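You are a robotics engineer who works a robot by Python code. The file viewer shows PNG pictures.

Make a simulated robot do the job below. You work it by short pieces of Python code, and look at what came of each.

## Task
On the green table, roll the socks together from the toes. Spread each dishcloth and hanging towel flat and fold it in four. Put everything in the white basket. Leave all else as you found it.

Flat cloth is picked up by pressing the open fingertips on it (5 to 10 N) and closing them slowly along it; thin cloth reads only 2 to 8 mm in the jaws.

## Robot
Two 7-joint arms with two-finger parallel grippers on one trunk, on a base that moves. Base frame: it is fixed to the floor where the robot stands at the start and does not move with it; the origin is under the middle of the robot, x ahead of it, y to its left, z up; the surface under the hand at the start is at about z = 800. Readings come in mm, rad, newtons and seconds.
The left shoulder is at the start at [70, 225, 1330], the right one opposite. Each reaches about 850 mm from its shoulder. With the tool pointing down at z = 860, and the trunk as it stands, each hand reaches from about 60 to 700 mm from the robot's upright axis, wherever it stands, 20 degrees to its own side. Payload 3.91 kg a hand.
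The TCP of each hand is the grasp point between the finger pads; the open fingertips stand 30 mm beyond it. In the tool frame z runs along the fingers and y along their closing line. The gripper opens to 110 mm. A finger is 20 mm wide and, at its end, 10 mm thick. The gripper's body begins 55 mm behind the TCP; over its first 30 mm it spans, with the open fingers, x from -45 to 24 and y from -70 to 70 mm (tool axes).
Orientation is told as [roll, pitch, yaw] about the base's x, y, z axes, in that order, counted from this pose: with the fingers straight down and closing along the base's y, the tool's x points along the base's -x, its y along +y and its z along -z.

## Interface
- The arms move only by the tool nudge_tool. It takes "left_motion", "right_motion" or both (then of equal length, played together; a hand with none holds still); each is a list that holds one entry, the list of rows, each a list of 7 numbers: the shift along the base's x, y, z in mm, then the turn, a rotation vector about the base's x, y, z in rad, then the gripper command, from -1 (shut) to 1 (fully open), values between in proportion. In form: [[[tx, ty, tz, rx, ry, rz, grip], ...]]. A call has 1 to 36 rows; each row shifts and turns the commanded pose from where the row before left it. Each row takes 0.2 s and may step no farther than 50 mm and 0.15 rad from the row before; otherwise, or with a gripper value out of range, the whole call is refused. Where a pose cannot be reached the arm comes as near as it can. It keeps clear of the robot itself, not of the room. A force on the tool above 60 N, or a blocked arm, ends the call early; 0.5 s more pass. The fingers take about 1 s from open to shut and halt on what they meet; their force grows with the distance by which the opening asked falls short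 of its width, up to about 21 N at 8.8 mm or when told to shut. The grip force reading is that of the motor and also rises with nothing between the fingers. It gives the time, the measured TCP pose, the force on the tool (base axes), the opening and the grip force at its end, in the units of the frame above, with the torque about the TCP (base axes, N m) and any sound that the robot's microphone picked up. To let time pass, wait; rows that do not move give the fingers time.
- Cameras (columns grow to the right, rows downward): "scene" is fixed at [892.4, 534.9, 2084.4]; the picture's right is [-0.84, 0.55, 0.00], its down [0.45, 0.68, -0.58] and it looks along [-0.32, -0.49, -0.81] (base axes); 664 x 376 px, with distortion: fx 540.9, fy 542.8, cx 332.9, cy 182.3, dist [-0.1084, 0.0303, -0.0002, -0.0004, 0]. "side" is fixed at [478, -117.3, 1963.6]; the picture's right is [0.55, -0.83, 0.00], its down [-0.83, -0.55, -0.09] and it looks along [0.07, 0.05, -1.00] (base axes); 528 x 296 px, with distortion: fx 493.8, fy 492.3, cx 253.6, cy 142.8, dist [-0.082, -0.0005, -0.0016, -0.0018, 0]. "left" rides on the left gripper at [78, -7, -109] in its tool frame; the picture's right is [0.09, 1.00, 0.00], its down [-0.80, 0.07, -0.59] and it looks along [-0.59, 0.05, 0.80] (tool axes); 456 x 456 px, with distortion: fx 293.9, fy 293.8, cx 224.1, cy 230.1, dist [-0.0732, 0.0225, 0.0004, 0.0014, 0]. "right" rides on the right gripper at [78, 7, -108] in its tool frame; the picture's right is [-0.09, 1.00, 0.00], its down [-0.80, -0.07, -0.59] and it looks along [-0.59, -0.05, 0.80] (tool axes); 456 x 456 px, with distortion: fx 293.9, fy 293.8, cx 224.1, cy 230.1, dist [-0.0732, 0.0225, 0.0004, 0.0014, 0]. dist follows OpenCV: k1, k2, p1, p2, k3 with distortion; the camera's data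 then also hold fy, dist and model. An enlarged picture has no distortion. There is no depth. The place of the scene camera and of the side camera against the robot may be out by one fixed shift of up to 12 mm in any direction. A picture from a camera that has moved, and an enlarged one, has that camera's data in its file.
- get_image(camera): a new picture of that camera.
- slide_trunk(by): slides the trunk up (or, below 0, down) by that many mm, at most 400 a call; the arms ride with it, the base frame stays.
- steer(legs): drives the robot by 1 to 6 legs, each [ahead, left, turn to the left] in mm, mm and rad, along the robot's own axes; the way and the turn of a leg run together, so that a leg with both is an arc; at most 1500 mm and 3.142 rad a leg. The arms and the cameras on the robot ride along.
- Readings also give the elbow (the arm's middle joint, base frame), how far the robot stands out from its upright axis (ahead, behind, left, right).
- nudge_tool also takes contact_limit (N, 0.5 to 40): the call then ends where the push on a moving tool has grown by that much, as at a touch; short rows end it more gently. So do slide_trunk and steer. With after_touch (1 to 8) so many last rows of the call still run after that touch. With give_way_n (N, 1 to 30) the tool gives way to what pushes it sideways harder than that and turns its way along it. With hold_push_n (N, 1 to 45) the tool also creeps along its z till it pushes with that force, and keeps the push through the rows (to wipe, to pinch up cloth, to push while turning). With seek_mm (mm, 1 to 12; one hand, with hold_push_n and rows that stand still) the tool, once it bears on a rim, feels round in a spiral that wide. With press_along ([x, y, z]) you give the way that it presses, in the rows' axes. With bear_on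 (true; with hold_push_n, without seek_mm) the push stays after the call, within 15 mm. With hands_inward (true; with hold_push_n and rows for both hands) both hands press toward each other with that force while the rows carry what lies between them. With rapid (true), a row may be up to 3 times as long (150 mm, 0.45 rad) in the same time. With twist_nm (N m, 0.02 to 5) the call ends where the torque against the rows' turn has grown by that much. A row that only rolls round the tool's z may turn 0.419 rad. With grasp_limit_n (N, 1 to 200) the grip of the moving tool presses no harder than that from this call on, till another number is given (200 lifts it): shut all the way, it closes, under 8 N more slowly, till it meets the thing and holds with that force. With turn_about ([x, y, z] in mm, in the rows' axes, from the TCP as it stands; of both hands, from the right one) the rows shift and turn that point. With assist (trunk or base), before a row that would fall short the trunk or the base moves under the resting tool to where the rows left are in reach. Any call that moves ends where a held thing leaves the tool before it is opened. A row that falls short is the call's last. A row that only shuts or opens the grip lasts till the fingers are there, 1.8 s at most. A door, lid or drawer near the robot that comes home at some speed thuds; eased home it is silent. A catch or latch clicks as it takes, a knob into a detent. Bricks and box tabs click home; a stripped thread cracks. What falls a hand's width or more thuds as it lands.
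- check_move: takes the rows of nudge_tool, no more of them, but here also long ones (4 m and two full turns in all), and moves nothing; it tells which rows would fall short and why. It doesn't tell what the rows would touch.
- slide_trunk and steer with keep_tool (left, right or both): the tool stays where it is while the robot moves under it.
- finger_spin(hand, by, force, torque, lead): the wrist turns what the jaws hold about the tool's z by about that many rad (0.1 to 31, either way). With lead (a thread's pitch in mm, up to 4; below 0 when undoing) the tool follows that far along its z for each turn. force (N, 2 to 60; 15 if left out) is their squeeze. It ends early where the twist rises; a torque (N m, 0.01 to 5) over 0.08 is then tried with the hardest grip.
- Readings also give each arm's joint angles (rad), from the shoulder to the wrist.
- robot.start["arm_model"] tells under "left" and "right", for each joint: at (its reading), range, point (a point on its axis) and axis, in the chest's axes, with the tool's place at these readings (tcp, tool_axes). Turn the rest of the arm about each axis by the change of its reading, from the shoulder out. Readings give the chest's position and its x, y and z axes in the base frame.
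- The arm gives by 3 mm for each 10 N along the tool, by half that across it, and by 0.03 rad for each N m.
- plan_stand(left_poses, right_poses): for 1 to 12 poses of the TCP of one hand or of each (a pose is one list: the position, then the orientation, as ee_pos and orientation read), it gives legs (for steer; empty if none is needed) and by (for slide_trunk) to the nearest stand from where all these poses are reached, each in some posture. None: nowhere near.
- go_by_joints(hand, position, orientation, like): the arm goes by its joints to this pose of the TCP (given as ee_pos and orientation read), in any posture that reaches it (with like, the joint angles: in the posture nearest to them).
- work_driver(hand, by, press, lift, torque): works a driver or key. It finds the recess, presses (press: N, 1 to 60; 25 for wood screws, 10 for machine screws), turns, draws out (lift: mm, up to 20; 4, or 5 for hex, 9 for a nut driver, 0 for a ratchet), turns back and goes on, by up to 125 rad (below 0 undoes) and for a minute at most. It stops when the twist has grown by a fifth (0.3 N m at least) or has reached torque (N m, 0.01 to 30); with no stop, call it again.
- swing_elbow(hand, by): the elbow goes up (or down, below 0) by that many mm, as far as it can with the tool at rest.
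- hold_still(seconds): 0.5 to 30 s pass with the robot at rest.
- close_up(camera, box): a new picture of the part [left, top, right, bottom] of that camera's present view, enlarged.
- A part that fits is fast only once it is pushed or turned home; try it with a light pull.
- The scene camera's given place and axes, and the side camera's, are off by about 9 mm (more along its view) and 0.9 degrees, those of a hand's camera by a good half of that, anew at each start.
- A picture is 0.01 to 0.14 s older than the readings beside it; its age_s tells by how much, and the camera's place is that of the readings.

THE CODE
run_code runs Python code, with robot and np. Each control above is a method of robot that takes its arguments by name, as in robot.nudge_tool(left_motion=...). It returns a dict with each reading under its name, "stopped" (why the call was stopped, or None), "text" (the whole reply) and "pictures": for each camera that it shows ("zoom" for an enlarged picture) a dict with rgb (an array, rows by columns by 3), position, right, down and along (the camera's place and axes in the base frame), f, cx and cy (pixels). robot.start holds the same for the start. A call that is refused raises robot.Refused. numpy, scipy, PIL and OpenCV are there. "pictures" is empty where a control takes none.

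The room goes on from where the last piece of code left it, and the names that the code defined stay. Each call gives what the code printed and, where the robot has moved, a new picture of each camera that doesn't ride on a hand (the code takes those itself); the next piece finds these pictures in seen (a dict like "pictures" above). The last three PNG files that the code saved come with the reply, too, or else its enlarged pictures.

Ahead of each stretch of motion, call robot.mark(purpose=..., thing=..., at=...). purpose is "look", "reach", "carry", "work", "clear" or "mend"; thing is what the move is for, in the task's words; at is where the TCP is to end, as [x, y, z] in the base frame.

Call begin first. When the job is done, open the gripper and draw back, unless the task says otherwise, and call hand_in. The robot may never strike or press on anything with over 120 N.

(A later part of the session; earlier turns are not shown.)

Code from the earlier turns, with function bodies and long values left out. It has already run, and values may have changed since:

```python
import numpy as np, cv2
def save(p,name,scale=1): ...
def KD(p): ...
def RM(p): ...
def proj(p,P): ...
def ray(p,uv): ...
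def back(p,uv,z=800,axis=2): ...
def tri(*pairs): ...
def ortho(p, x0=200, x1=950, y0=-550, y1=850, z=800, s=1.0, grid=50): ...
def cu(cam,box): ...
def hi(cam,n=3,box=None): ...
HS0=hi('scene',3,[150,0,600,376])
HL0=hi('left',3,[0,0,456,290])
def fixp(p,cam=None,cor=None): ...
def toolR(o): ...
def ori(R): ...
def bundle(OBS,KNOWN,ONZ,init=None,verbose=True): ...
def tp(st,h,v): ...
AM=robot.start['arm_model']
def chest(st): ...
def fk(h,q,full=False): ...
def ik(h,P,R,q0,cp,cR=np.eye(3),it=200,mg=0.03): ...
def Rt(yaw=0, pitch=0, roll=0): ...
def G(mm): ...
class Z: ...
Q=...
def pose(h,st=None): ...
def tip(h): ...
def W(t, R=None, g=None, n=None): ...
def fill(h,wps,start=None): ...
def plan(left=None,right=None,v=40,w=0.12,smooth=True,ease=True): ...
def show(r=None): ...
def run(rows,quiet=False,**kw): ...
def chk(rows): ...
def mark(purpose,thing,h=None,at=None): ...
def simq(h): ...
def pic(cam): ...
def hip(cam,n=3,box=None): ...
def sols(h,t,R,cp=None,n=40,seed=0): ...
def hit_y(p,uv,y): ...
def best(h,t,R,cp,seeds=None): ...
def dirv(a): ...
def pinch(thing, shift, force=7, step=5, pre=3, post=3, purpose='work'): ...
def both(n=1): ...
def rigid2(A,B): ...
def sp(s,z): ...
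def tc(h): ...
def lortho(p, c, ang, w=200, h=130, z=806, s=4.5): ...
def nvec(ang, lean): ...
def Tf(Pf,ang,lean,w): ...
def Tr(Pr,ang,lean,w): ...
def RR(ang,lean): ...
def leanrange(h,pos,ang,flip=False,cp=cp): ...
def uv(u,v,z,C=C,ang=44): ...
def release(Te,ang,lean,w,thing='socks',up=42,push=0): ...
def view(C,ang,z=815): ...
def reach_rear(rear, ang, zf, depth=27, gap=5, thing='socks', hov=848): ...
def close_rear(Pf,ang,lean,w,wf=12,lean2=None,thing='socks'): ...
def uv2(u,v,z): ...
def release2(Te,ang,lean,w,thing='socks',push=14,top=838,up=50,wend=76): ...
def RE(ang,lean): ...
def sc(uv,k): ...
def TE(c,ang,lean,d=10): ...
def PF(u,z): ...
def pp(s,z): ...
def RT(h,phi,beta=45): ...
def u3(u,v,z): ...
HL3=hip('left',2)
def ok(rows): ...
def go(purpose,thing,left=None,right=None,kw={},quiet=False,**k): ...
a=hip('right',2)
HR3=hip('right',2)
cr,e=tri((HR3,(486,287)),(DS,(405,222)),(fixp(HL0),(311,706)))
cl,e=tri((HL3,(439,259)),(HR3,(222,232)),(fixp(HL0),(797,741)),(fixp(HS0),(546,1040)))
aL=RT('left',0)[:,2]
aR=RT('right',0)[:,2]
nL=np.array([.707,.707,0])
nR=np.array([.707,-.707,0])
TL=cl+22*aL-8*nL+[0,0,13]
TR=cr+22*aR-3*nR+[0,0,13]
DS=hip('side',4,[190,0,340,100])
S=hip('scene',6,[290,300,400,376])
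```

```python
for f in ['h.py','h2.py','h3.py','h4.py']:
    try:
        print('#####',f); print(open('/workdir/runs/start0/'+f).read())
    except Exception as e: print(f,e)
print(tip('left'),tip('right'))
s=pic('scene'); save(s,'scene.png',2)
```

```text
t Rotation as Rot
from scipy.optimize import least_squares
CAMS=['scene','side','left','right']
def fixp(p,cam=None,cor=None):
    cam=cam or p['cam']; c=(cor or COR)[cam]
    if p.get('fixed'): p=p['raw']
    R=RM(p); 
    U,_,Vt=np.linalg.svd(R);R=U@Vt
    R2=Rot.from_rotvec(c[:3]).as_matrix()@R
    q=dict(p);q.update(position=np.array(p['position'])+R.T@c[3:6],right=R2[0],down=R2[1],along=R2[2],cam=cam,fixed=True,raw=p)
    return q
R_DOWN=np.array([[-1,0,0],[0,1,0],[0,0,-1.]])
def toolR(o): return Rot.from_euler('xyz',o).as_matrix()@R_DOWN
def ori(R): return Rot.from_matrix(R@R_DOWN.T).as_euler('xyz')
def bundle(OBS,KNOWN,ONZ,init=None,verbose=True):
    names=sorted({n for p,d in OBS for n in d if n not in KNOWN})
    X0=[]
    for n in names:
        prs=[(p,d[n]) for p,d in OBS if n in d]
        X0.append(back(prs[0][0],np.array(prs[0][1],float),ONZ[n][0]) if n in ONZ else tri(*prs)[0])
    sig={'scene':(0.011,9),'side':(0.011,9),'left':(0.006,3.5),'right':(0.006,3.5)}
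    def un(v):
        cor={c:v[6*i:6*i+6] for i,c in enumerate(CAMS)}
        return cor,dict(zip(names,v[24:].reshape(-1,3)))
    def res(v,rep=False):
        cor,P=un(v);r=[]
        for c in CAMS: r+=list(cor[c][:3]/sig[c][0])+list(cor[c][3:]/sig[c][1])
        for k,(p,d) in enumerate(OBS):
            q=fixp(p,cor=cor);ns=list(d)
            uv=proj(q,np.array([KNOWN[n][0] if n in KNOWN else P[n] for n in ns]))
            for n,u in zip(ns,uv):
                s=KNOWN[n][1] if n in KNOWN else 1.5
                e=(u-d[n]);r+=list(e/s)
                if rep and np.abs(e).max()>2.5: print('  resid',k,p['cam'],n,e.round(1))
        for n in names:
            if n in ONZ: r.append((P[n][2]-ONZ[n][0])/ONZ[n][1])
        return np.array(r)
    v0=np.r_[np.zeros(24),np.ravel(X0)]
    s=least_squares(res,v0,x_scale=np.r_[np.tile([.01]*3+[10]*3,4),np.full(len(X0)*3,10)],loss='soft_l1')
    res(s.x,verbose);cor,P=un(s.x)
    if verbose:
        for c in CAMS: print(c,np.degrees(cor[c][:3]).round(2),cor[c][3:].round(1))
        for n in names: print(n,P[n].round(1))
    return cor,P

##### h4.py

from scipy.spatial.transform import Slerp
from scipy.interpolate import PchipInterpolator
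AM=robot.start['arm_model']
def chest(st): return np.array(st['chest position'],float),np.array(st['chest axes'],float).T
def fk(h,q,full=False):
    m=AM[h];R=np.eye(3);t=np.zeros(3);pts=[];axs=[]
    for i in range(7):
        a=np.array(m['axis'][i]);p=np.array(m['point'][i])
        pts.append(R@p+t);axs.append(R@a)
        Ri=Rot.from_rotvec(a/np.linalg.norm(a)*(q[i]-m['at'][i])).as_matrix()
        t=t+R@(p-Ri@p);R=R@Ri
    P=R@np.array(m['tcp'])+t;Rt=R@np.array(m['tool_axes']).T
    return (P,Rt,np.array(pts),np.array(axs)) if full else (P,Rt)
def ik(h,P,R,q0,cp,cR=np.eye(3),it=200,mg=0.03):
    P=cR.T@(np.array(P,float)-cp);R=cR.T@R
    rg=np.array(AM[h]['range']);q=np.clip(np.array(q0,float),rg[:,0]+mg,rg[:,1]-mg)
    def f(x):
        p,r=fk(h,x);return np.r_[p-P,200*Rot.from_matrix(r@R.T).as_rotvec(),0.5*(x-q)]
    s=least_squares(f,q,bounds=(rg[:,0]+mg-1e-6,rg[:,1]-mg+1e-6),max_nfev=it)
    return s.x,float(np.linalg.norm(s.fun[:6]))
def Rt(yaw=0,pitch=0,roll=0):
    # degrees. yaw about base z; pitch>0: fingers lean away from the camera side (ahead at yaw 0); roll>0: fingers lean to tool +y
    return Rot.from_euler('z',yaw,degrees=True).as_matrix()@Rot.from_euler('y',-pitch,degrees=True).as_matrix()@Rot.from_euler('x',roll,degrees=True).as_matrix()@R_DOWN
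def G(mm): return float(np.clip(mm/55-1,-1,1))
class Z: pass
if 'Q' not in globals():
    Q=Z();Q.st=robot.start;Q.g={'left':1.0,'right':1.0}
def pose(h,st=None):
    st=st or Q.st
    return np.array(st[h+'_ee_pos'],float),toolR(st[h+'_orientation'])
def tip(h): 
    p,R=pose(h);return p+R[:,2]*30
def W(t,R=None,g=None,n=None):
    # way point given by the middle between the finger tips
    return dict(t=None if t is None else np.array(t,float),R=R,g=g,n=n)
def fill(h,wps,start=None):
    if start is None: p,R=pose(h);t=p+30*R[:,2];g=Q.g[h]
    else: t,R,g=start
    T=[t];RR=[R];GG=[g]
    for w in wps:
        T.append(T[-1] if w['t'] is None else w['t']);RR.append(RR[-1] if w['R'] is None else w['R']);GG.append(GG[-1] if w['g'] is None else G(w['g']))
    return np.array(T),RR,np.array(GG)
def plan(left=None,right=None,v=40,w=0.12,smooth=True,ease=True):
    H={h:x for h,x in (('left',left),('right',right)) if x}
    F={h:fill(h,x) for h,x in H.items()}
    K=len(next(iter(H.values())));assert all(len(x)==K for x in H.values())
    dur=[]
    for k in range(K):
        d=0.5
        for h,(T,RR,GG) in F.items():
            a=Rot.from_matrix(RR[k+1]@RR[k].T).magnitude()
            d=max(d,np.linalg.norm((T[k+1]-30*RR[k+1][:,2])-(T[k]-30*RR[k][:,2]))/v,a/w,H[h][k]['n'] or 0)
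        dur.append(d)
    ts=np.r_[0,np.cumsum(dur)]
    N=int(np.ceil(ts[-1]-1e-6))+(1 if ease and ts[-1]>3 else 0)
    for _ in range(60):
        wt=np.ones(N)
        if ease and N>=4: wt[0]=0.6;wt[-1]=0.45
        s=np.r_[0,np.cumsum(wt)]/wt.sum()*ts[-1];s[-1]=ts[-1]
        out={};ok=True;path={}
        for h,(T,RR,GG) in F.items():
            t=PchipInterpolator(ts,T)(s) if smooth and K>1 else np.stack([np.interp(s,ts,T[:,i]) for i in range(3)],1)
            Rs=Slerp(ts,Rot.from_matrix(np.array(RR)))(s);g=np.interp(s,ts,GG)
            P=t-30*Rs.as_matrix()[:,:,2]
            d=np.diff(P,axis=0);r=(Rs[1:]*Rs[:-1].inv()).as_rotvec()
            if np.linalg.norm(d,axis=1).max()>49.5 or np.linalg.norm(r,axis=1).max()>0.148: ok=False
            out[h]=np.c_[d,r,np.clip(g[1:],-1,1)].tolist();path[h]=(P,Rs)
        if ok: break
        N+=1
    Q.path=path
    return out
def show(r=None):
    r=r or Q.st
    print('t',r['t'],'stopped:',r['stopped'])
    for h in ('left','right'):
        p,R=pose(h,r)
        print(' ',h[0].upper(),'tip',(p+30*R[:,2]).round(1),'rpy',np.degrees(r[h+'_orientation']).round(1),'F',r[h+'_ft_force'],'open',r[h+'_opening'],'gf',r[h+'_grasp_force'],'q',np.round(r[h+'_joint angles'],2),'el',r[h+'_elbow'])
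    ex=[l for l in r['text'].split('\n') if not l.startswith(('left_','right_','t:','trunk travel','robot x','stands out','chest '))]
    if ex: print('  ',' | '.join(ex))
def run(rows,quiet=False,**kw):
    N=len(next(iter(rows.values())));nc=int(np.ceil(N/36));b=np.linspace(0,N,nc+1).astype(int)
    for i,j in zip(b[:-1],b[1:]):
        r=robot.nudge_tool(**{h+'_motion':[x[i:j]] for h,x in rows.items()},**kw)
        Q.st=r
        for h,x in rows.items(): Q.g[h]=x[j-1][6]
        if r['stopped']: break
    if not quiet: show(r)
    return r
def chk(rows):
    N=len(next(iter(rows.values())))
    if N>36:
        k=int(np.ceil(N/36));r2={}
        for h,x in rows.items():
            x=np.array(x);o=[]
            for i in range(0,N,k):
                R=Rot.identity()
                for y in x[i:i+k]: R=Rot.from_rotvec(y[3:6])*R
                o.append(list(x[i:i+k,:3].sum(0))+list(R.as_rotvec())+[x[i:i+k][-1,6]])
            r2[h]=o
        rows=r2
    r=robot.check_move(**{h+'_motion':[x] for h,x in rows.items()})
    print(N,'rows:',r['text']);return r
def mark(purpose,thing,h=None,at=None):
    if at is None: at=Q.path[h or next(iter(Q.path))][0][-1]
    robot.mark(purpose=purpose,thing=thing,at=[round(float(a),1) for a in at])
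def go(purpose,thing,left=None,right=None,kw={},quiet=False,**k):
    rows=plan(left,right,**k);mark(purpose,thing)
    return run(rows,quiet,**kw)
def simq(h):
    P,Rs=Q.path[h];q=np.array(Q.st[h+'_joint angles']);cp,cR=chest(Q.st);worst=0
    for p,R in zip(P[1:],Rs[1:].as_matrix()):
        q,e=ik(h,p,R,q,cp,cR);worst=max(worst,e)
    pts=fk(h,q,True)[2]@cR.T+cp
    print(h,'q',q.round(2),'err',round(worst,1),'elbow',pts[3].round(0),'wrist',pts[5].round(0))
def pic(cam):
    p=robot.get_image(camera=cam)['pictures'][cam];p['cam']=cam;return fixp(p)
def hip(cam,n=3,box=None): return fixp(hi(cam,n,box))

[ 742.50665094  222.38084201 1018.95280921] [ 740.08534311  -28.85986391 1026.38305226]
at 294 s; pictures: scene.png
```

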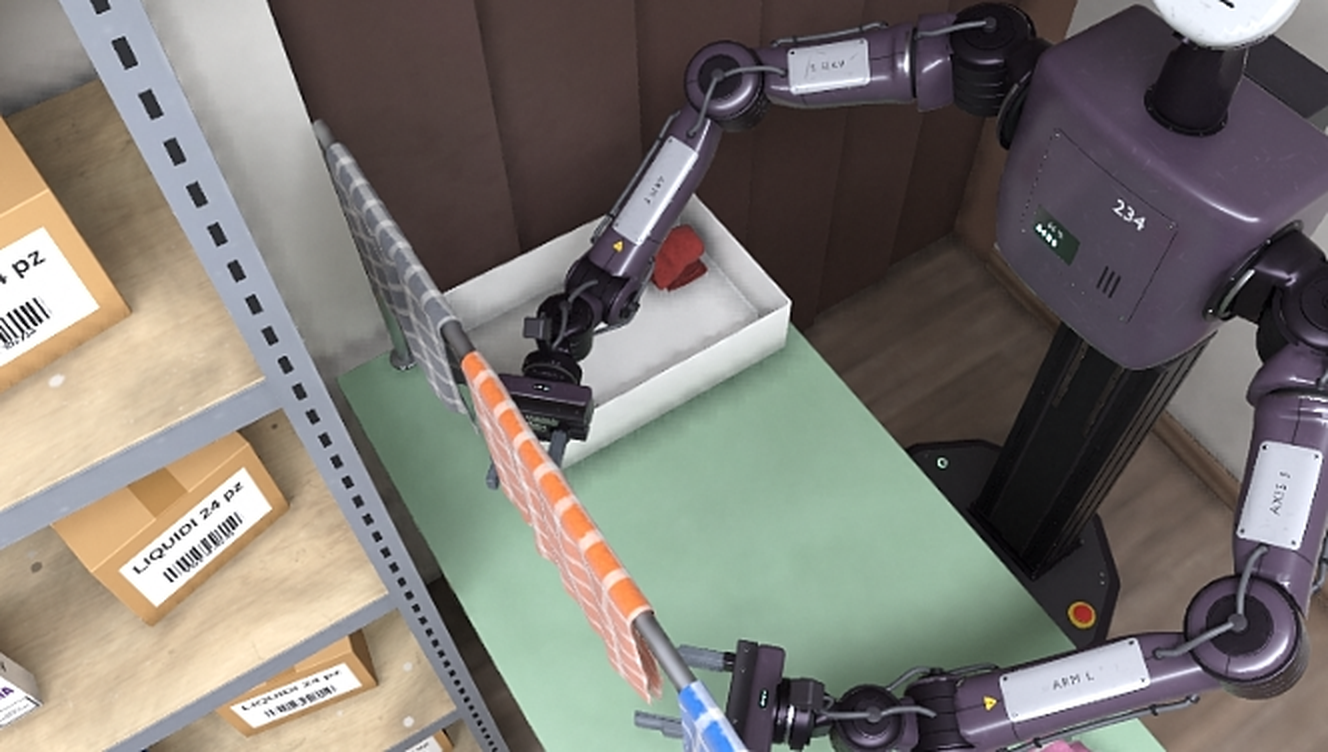

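```python
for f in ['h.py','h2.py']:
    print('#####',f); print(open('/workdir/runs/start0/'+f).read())
import inspect
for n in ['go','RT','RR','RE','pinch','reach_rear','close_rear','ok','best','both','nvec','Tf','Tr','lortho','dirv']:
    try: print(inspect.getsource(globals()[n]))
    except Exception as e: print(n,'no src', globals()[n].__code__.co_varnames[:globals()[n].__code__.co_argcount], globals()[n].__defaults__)
for h in ('left','right'):
    for ph in (0,45,90): print(h,ph,RT(h,ph).round(2).T.tolist())
both(2)
```

```text
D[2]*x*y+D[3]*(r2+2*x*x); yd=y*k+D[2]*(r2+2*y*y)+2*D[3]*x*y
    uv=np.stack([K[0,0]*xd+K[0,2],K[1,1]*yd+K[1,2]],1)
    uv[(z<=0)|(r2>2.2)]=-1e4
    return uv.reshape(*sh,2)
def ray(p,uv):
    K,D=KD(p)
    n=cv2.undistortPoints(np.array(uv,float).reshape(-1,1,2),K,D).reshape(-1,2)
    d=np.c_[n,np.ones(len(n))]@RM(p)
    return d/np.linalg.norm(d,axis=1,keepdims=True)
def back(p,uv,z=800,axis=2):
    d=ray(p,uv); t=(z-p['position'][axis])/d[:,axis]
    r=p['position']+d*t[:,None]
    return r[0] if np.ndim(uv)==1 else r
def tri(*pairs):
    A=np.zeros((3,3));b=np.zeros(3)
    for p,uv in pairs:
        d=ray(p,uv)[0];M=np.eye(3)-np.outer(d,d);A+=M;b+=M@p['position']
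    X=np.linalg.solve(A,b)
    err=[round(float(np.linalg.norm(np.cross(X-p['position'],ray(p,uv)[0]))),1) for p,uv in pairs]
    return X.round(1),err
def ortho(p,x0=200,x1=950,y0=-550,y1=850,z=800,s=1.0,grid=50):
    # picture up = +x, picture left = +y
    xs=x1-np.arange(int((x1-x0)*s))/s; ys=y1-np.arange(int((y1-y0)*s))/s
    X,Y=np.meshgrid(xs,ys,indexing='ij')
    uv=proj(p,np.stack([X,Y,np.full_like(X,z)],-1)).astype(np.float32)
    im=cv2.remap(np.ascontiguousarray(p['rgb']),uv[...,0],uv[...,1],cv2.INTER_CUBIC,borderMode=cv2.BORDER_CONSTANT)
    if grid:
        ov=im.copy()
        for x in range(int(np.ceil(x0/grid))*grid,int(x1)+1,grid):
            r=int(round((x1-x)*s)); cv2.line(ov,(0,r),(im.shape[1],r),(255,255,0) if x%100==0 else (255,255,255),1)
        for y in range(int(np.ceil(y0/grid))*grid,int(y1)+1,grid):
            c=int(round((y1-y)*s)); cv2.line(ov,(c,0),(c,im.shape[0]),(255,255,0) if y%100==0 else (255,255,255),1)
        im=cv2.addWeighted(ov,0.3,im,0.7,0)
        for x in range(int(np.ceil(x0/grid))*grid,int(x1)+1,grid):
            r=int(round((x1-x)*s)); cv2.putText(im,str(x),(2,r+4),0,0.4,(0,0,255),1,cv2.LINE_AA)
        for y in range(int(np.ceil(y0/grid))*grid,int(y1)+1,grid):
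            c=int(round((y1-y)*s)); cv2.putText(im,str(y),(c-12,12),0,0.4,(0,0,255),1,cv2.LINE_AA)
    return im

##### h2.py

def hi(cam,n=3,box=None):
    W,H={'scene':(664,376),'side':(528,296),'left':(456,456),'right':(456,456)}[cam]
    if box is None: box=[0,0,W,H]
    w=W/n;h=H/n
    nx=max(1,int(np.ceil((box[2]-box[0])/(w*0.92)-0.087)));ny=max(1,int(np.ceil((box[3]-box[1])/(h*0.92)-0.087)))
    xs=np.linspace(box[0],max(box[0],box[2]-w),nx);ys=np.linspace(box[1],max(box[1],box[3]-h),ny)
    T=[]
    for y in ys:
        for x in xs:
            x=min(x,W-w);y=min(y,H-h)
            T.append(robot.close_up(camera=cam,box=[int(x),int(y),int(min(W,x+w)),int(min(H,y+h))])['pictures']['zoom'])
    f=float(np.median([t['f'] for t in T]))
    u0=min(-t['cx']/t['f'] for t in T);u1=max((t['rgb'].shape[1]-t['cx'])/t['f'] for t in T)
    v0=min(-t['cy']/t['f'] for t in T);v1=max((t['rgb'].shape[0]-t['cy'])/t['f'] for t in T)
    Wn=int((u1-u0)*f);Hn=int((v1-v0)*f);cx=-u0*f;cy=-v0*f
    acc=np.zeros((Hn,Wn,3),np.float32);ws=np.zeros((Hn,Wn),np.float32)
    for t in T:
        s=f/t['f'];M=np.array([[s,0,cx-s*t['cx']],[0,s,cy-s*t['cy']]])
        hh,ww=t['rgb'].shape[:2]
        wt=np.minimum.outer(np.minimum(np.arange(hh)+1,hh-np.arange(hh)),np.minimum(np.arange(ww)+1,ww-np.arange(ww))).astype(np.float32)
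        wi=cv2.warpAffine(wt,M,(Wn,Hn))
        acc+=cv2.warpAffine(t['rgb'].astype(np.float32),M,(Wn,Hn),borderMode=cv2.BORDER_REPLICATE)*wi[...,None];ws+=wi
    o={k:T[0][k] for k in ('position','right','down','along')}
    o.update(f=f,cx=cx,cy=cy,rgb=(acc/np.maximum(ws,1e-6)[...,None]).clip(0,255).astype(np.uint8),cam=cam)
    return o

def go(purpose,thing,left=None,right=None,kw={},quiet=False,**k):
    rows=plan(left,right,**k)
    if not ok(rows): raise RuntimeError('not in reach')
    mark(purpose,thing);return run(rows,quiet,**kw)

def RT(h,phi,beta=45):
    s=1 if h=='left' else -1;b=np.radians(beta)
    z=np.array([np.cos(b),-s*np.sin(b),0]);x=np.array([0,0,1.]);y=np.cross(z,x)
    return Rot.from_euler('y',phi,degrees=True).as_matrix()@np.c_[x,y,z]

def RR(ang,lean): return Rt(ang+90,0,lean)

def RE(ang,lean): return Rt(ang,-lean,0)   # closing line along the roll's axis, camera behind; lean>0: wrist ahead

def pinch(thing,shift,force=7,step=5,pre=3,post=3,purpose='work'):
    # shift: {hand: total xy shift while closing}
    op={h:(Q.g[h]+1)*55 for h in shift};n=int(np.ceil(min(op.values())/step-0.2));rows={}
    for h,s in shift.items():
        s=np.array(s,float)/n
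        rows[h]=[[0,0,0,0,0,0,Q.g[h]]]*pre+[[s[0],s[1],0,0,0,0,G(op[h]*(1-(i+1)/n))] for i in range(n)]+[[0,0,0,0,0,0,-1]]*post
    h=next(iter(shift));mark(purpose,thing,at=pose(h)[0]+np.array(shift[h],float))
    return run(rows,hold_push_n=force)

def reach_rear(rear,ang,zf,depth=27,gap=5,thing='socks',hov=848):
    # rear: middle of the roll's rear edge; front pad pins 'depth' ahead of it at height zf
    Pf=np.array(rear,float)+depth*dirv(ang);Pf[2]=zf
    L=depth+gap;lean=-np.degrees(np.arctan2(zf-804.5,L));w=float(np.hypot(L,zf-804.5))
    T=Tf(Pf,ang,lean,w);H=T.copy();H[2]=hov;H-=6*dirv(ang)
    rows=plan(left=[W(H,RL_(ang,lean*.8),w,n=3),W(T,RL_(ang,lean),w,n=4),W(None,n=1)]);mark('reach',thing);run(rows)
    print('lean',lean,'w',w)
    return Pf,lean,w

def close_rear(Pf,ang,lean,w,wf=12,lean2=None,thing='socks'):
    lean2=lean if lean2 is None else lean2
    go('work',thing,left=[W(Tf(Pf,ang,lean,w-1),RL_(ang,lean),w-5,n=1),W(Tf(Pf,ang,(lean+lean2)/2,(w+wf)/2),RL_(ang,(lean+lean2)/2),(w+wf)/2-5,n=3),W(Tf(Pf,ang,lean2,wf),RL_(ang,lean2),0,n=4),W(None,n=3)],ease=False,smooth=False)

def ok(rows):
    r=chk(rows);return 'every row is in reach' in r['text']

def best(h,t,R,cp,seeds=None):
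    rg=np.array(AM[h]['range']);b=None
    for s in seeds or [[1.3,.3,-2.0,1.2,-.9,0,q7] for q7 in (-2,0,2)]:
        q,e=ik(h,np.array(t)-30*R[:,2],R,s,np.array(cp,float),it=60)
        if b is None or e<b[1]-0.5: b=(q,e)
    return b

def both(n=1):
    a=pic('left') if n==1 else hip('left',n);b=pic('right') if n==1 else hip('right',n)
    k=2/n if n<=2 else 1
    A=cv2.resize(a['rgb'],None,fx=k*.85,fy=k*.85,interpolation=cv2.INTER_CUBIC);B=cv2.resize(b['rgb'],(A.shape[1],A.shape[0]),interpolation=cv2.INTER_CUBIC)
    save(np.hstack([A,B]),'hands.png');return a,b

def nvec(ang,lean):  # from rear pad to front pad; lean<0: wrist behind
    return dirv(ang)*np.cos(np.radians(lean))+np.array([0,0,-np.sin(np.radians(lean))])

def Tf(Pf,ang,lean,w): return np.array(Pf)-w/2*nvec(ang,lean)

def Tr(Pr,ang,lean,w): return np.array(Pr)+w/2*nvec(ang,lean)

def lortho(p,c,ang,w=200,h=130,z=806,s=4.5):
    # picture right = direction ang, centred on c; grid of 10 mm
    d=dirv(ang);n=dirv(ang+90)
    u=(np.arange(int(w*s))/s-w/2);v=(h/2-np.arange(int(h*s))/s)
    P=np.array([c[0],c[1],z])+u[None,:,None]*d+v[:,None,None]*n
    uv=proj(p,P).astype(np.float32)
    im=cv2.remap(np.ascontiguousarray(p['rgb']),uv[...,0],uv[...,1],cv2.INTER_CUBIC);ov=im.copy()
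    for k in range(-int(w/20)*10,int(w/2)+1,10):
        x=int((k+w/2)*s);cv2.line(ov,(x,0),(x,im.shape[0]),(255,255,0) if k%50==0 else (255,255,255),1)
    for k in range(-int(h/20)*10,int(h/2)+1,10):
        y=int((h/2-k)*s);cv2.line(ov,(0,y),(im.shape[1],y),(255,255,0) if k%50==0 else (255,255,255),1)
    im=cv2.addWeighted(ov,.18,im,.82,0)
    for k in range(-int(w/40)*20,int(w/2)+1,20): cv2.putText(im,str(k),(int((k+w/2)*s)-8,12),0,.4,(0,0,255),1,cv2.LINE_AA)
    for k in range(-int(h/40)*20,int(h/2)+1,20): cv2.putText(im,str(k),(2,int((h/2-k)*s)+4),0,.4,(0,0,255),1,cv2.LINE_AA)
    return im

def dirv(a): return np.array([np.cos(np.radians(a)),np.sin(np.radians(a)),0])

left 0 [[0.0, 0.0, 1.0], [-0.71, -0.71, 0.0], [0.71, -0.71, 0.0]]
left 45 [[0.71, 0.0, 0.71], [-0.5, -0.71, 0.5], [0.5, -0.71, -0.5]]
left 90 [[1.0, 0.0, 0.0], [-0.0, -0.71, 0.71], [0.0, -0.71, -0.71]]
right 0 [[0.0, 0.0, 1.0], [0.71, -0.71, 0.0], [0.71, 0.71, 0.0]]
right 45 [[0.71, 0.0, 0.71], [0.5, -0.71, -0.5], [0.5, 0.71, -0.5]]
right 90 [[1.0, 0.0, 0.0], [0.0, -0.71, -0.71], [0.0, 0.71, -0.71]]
at 294 s; pictures: hands.png
```

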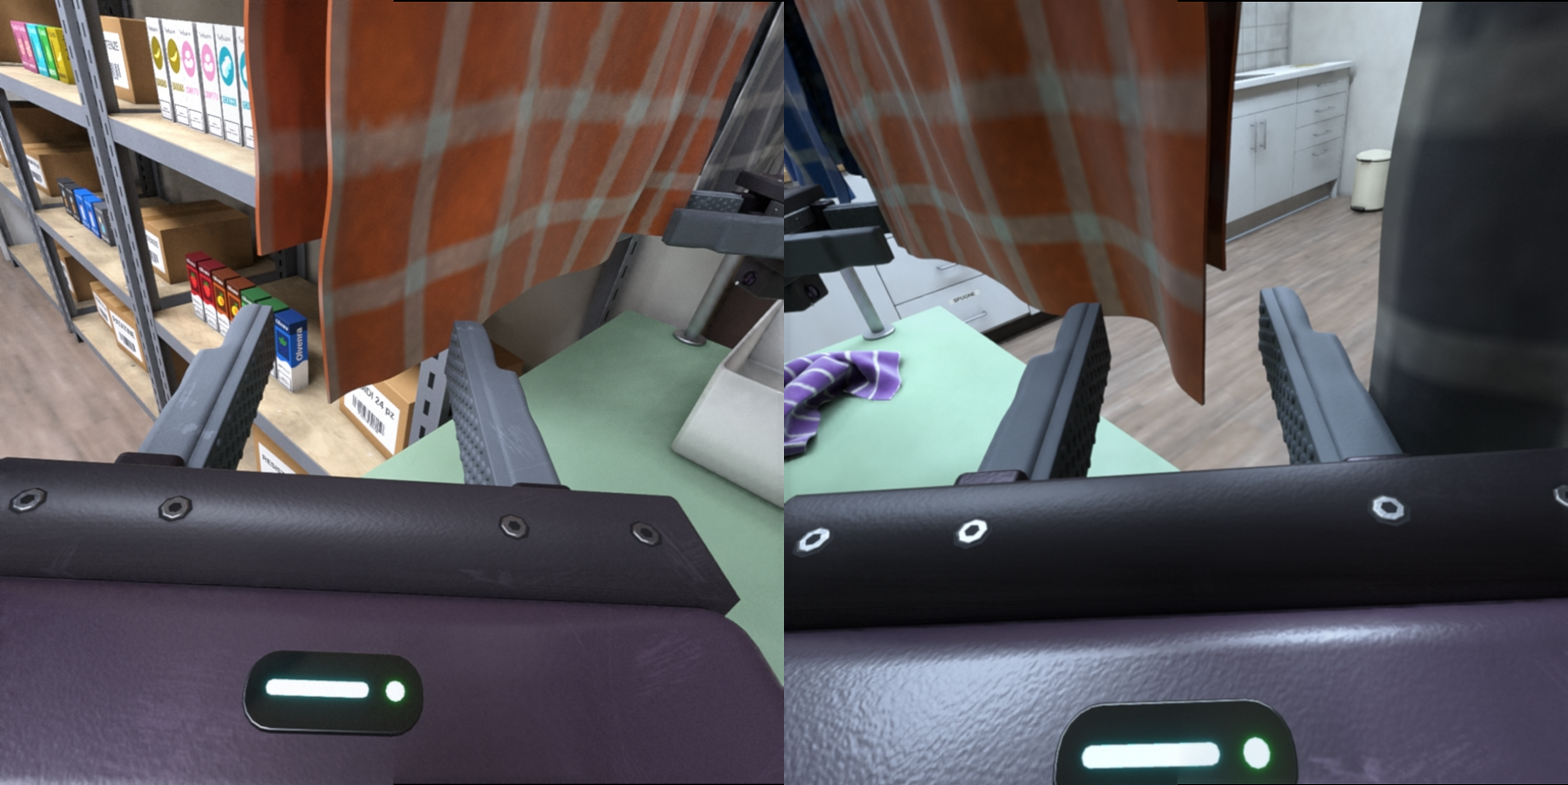

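```python
r=go('work','orange towel',left=[W(None,None,0,n=4),W(None,n=2)],right=[W(None,None,0,n=4),W(None,n=2)],ease=False,smooth=False)
both(2)
s=pic('scene'); save(s,'scene.png',2)
```

```text
6 rows: every row is in reach
t 302.1 stopped: None
  L tip [ 742.3  223.  1018.8] rpy [166.7  89.7 -58.6] F [1.9, 0.6, 2.3] open 1.9 gf 21.0 q [ 1.23  0.61 -1.89  1.14  0.58  0.23 -1.62] el [310.0, 535.0, 1177.0]
  R tip [ 740.3  -28.4 1026.1] rpy [-160.4   89.8   64.9] F [3.2, -2.9, 0.7] open 1.9 gf 20.9 q [ 1.28  0.76 -1.98  1.08  0.69  0.4  -1.48] el [287.0, -266.0, 1194.0]
   left joints allow a turn about the tool's z of: [1.745, -6.283] | right joints allow a turn about the tool's z of: [6.283, -1.92]
at 302 s; pictures: scene, side, hands.png, scene.png
```

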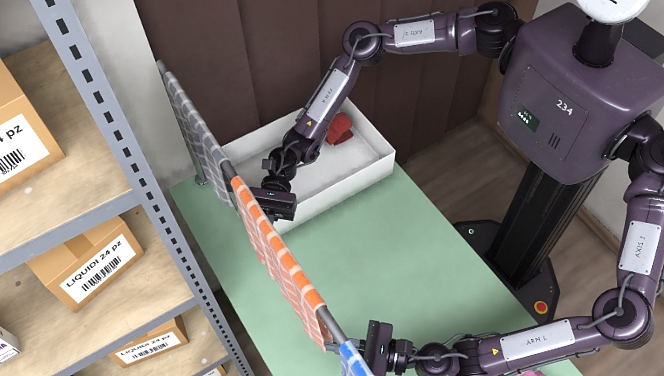

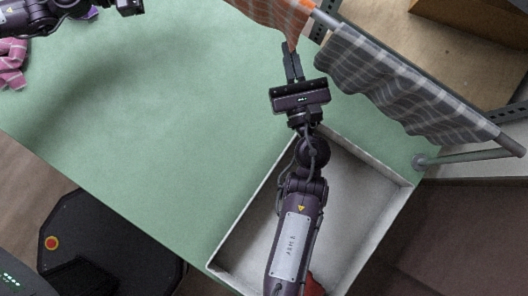

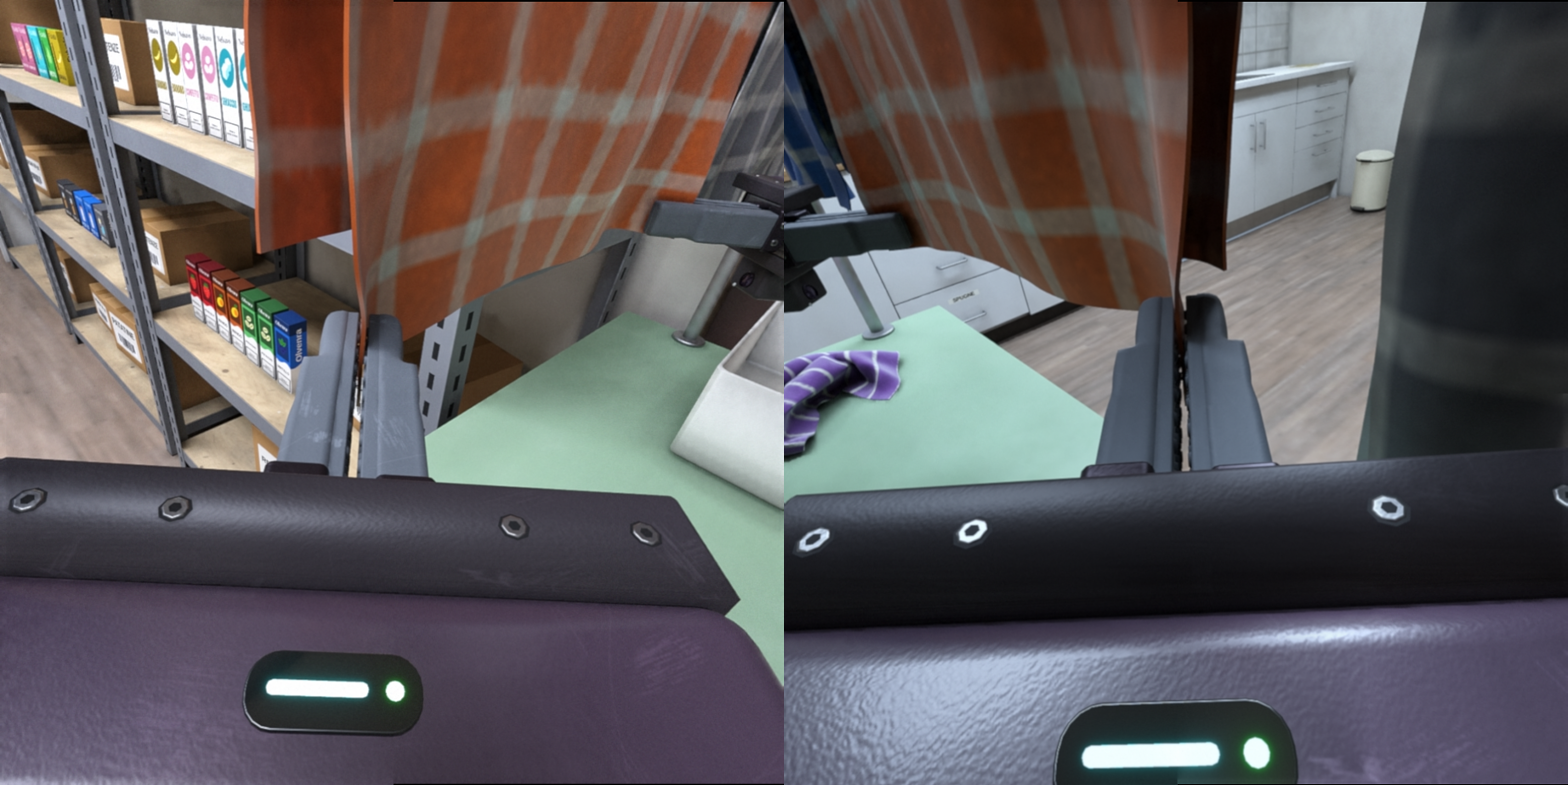

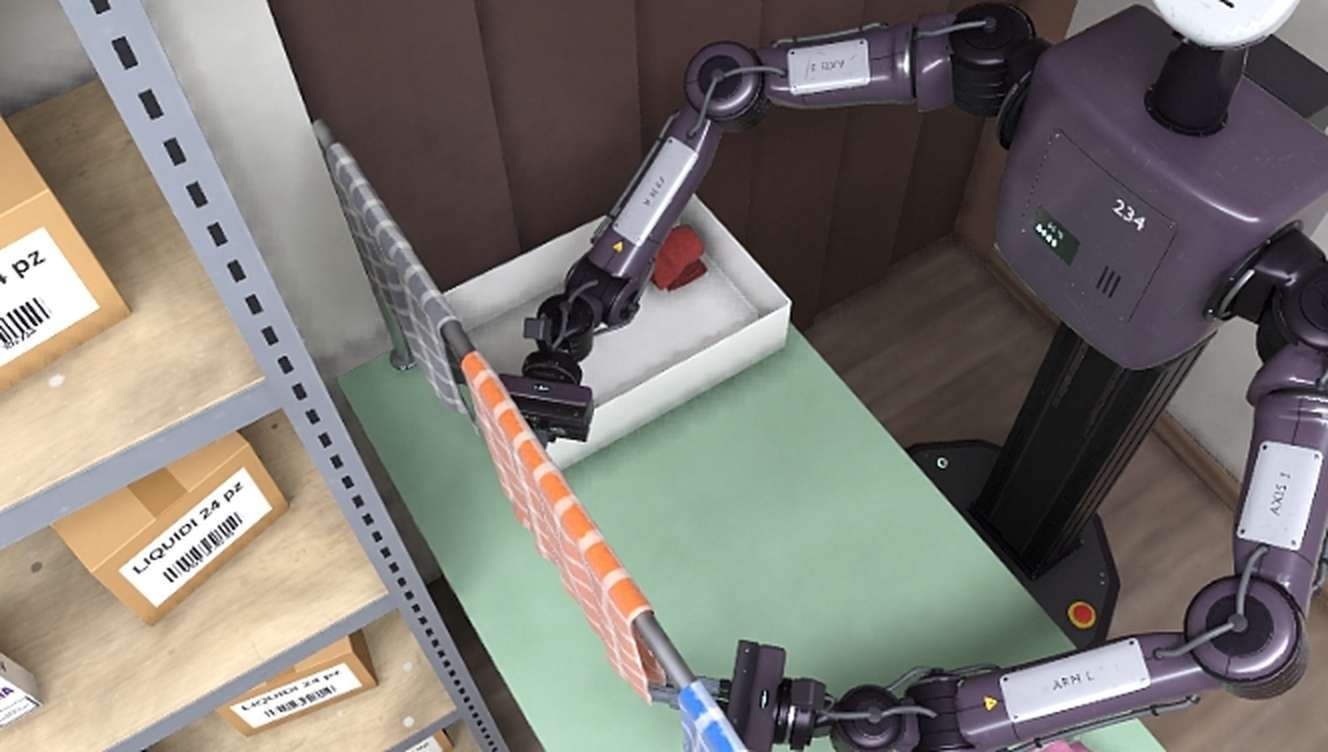

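```python
def TW(x,z,phi,yc,sep,g=None,n=None,beta=45):
    return W((x,yc+sep/2,z),RT('left',phi,beta),g,n),W((x,yc-sep/2,z),RT('right',phi,beta),g,n)
def two(lst):
    L=[a for a,b in lst];R=[b for a,b in lst];return dict(left=L,right=R)
yc=100
for top in [(420,1400,90),(470,1480,90),(470,1480,70),(520,1560,70),(380,1350,90)]:
    pts=[TW(620,1075,30,98,253),TW(510,1250,min(75,top[2]),yc,254),TW(top[0],top[1],top[2],yc,255),TW(560,1380,90,110,255),TW(705,1290,90,120,255),TW(500,1050,90,120,255),TW(275,815,90,120,255)]
    print(top);rows=plan(**two(pts));chk(rows)
    rows=plan(**two(pts[:3]));simq('left');simq('right')
print(AM['left']['range'],AM['right']['range']);print({k:v for k,v in Q.st.items() if 'stands' in k or 'chest' in k or 'trunk' in k})
```

```text
(420, 1400, 90)
43 rows: every row is in reach
left q [ 2.4   0.83 -1.54  1.62 -1.32  1.05 -0.26] err 0.0 elbow [ 218.  586. 1430.] wrist [ 420.  383. 1556.]
right q [ 2.79  0.87 -2.13  1.52 -1.44  1.33 -0.69] err 0.0 elbow [ 152. -291. 1458.] wrist [ 420. -183. 1556.]
(470, 1480, 90)
45 rows: every row is in reach
left q [ 2.71  0.44 -2.1   1.11 -1.28  1.49 -0.51] err 0.0 elbow [ 199.  491. 1517.] wrist [ 470.  383. 1636.]
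right q [ 2.89  0.54 -2.54  1.18 -0.86  1.72 -0.38] err 0.0 elbow [ 152. -215. 1520.] wrist [ 470. -183. 1636.]
(470, 1480, 70)
44 rows: right hand would fall short: row 13 (row 13: the arm is stretched; short by 7.0 mm and 0.0 rad; another posture of the arm reaches the last pose; with assist the robot looks for a place from which the rows are in reach)
left q [ 2.55  0.7  -1.62  1.38 -1.31  0.96 -0.51] err 0.0 elbow [ 208.  556. 1470.] wrist [ 417.  383. 1626.]
right q [ 2.77  0.76 -2.01  1.26 -1.44  1.2  -0.88] err 0.0 elbow [ 162. -265. 1480.] wrist [ 417. -183. 1626.]
(520, 1560, 70)
48 rows: right hand would fall short: row 15 (row 15: the arm is stretched; short by 4.0 mm and 0.0 rad; another posture of the arm reaches the last pose; with assist the robot looks for a place from which the rows are in reach)
left q [ 2.75  0.28 -2.21  0.81 -1.09  1.5  -0.59] err 0.0 elbow [ 196.  447. 1534.] wrist [ 467.  383. 1706.]
right q [ 2.81  0.35 -2.54  0.77 -0.95  1.74 -0.68] err 0.0 elbow [ 181. -165. 1532.] wrist [ 467. -183. 1706.]
(380, 1350, 90)
43 rows: every row is in reach
left q [ 2.3   1.01 -1.44  1.93 -1.19  0.97 -0.07] err 0.0 elbow [ 202.  622. 1387.] wrist [ 380.  383. 1506.]
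right q [ 2.65  1.15 -1.86  1.82 -1.44  1.16 -0.52] err 0.0 elbow [ 143. -337. 1390.] wrist [ 380. -183. 1506.]
[[-1.15192, 2.96706], [-0.40143, 2.56563], [-2.56563, 2.56563], [0.03491, 2.51327], [-1.46608, 1.46608], [-2.00713, 2.00713], [-3.00197, 3.00197]] [[-1.15192, 2.96706], [-0.40143, 2.56563], [-2.56563, 2.56563], [0.03491, 2.51327], [-1.46608, 1.46608], [-2.00713, 2.00713], [-3.00197, 3.00197]]
{'trunk travel left (down, up)': [-763.0, 177.0], 'stands out': [750.0, 260.0, 460.0, 490.0], 'chest position': [6.5, 152.9, 1268.4], 'chest axes': [[1.0, -0.0003, -0.0051], [0.0003, 1.0, 0.0004], [0.0051, -0.0004, 1.0]]}
at 302 s; pictures: scene, side
```

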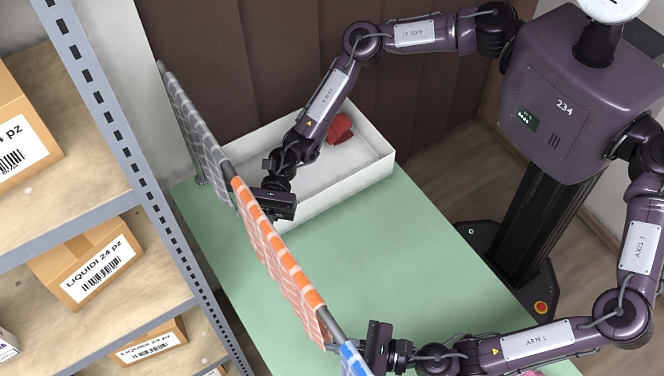

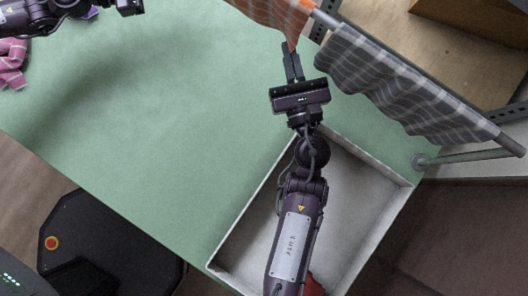

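```python
pts=[TW(620,1075,30,98,253),TW(500,1245,75,100,254),TW(385,1385,90,102,255)]
r=go('carry','orange towel',**two(pts))
both(1)
s=pic('scene'); save(s,'scene.png',2)
```

```text
17 rows: every row is in reach
t 306.9 stopped: None
  L tip [ 384.1  229.  1385.2] rpy [  44.7    0.  -179.9] F [1.6, -0.4, 0.1] open 1.9 gf 20.5 q [ 2.39  0.94 -1.47  1.81 -1.26  1.04 -0.11] el [200.0, 609.0, 1410.0]
  R tip [ 386.   -25.4 1385.5] rpy [-4.49e+01  1.00e-01  1.80e+02] F [2.6, -2.0, -0.3] open 1.9 gf 20.3 q [ 2.83  1.02 -2.04  1.71 -1.4   1.27 -0.54] el [131.0, -318.0, 1428.0]
   left joints allow a turn about the tool's z of: [3.142, -3.142] | right joints allow a turn about the tool's z of: [3.491, -2.443]
at 311 s; pictures: scene, side, hands.png, scene.png
```

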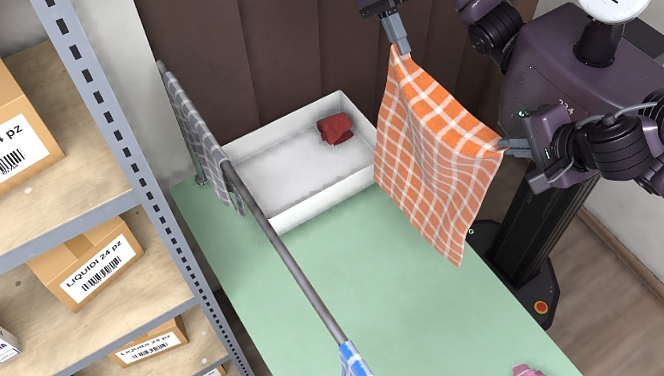

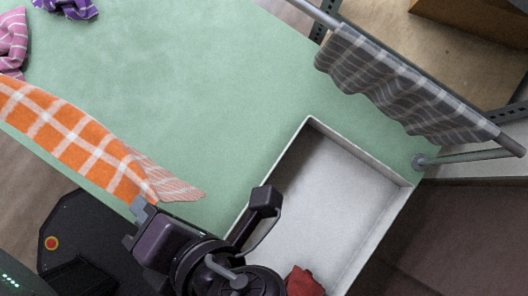

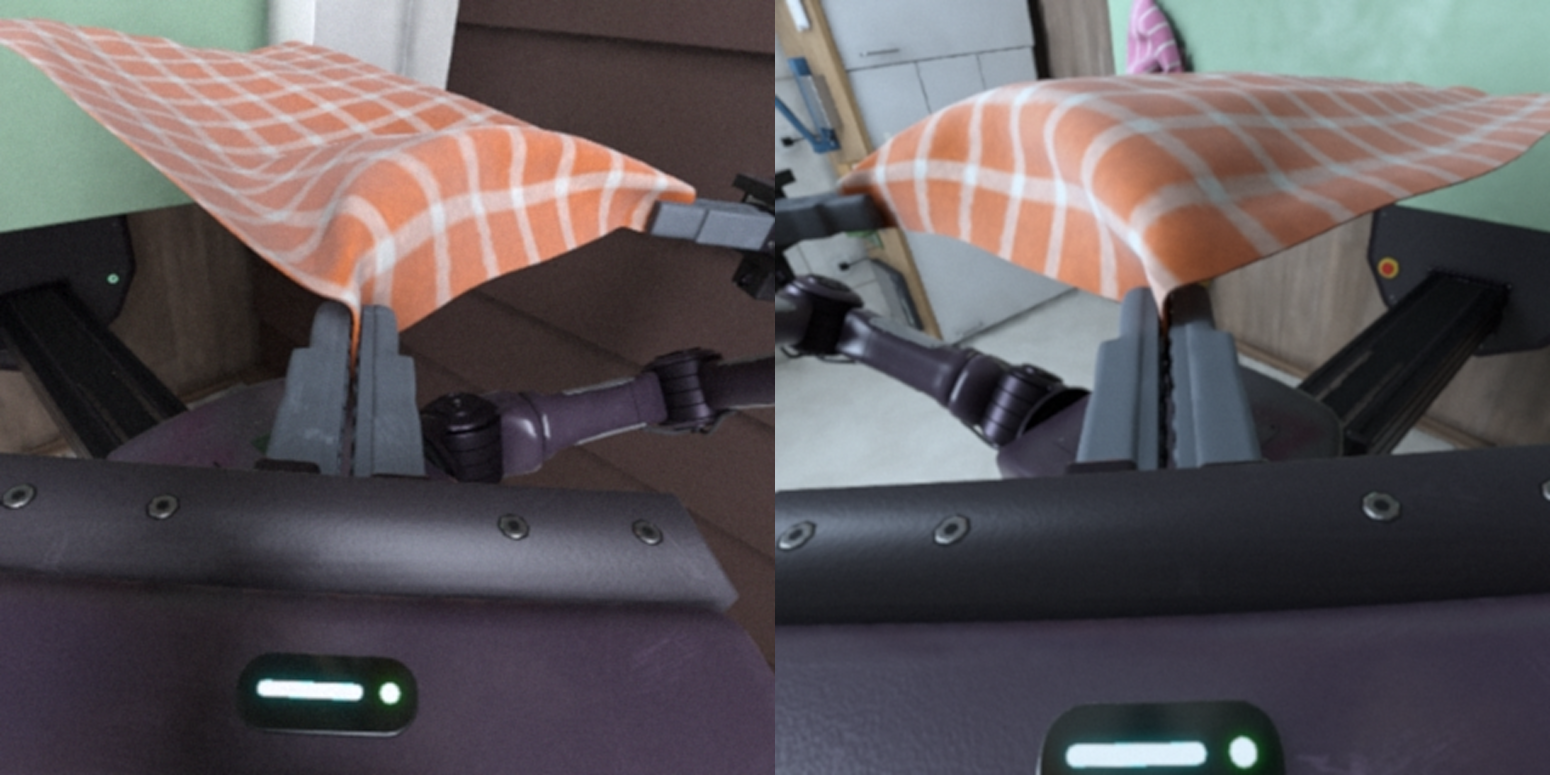

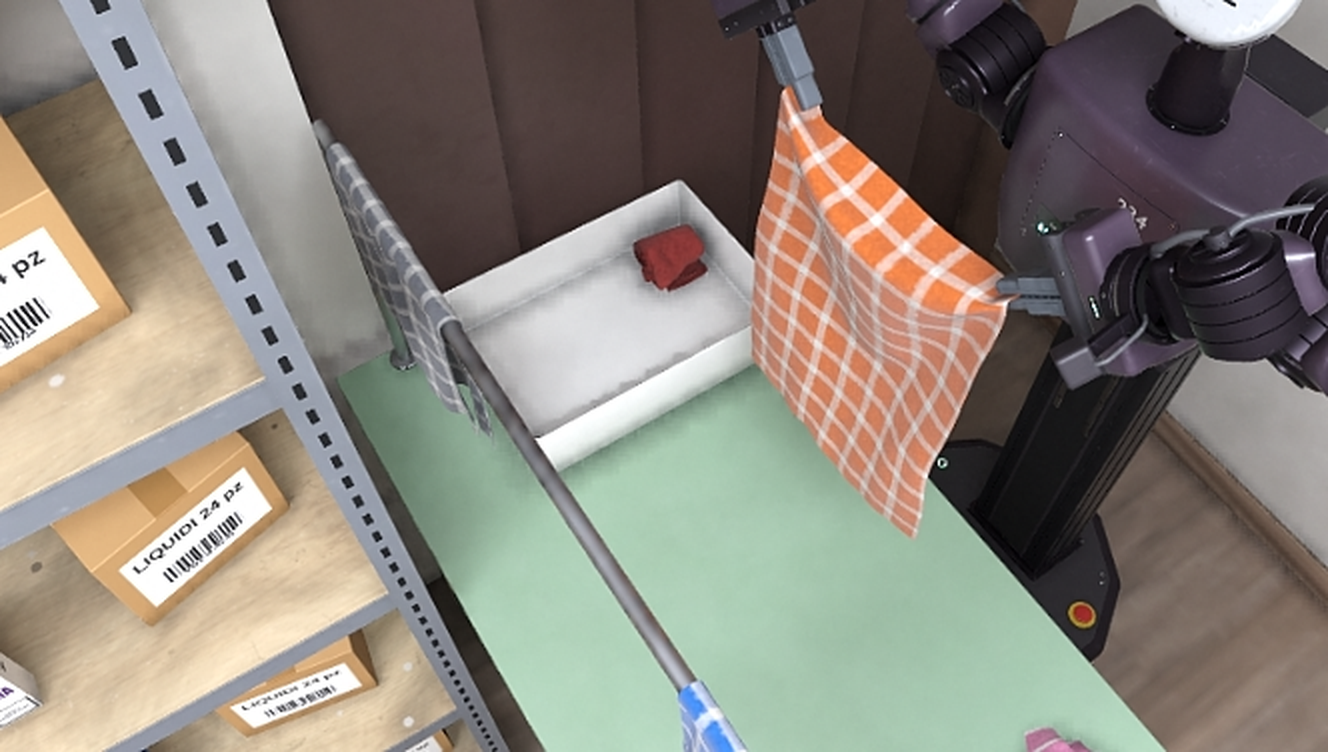

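```python
import time
for i in range(3):
    s=pic('scene');d=pic('side')
    hsv=cv2.cvtColor(s['rgb'],cv2.COLOR_RGB2HSV);m=((hsv[...,0]<15)&(hsv[...,1]>60)&(hsv[...,2]>140));m[:, :370]=0;m[:,510:]=0;m[300:]=0
    ys,xs=np.nonzero(m);k=ys.argmax();print(xs[k],ys[k])
    time.sleep(0.3)
print(tri((s,(376,177.5)),(d,(205,196))))
for x in (400,420,440): print(back(s,(457.5,269),x,0),back(s,(376,177.5),x,0))
save(hip('scene',3,[350,20,540,290]),'a.png');save(d,'b.png',2)
```

```text
456 266
456 266
456 266
(array([401.7, -54.7, 978.7]), [1.1, 1.1])
[400.         245.43461689 984.01860093] [400.         -55.06059769 977.00031478]
[ 420.          256.63507046 1027.55608544] [ 420.          -31.72857691 1020.82114094]
[ 440.          267.83552403 1071.09356995] [ 440.           -8.39655613 1064.6419671 ]
at 312 s; pictures: a.png, b.png
```

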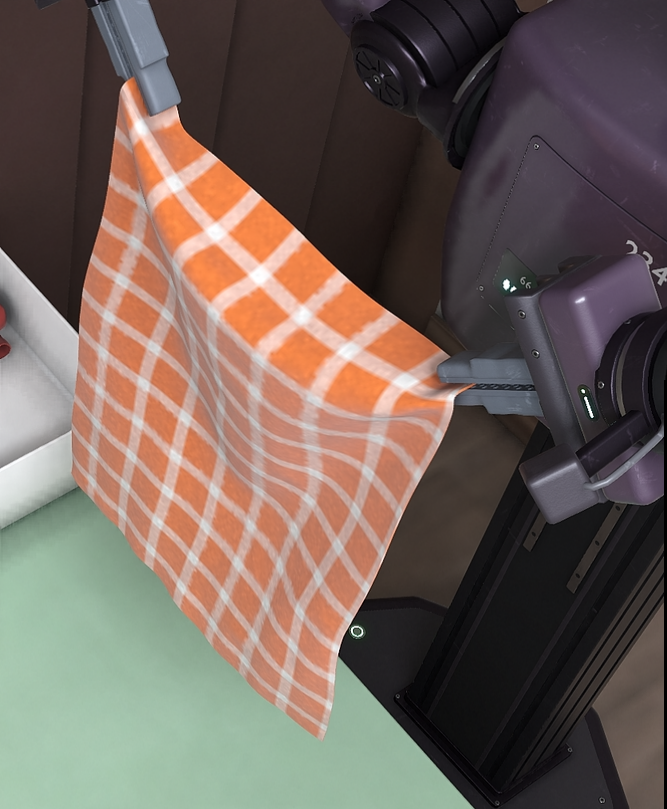

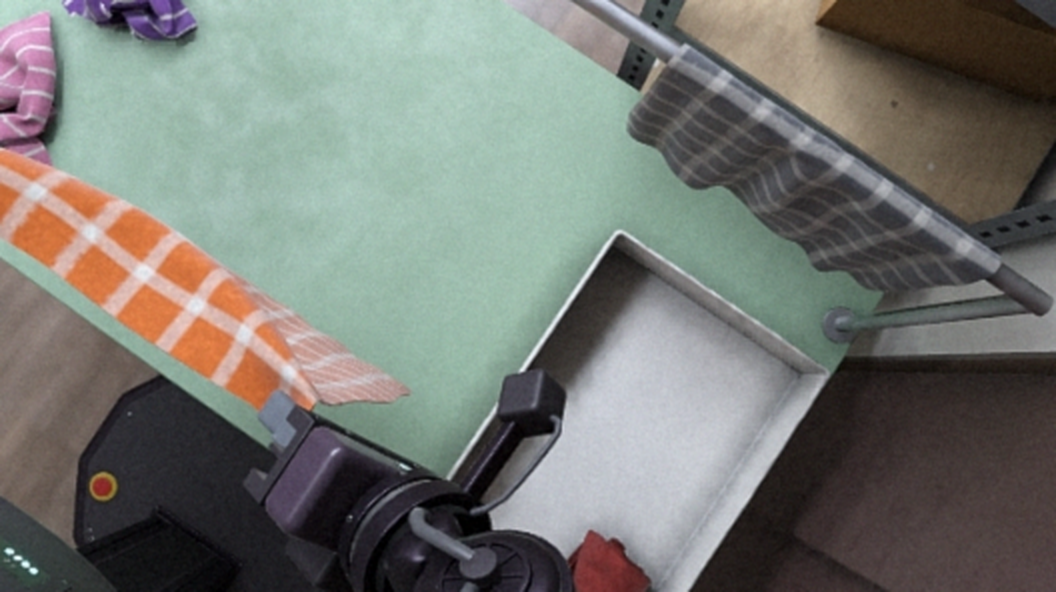

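```python
yc=135
pts=[TW(540,1275,72,120,256),TW(650,1228,62,132,257,n=4),TW(688,1220,60,yc,257,n=3)]
r=go('carry','orange towel',**two(pts))
time.sleep(1.0)
s=hip('scene',2,[200,80,520,376]);save(s,'a.png');d=pic('side');save(d,'b.png',2)
a,b=both(1)
```

```text
13 rows: every row is in reach
t 315.5 stopped: None
  L tip [ 688.8  262.7 1220.3] rpy [ 45.4  29.8 179.9] F [0.5, 1.2, 1.5] open 1.9 gf 21.2 q [ 1.96  0.72 -1.78  1.25 -0.77  0.65 -0.86] el [292.0, 561.0, 1356.0]
  R tip [ 687.2    6.7 1219.6] rpy [ -44.8   29.7 -179.9] F [-1.0, -1.3, -0.1] open 1.9 gf 20.9 q [ 2.11  0.75 -2.05  1.28 -0.59  0.77 -0.77] el [273.0, -264.0, 1379.0]
   left joints allow a turn about the tool's z of: [2.618, -4.363] | right joints allow a turn about the tool's z of: [4.363, -2.618]
at 317 s; pictures: scene, side, a.png, b.png, hands.png
```

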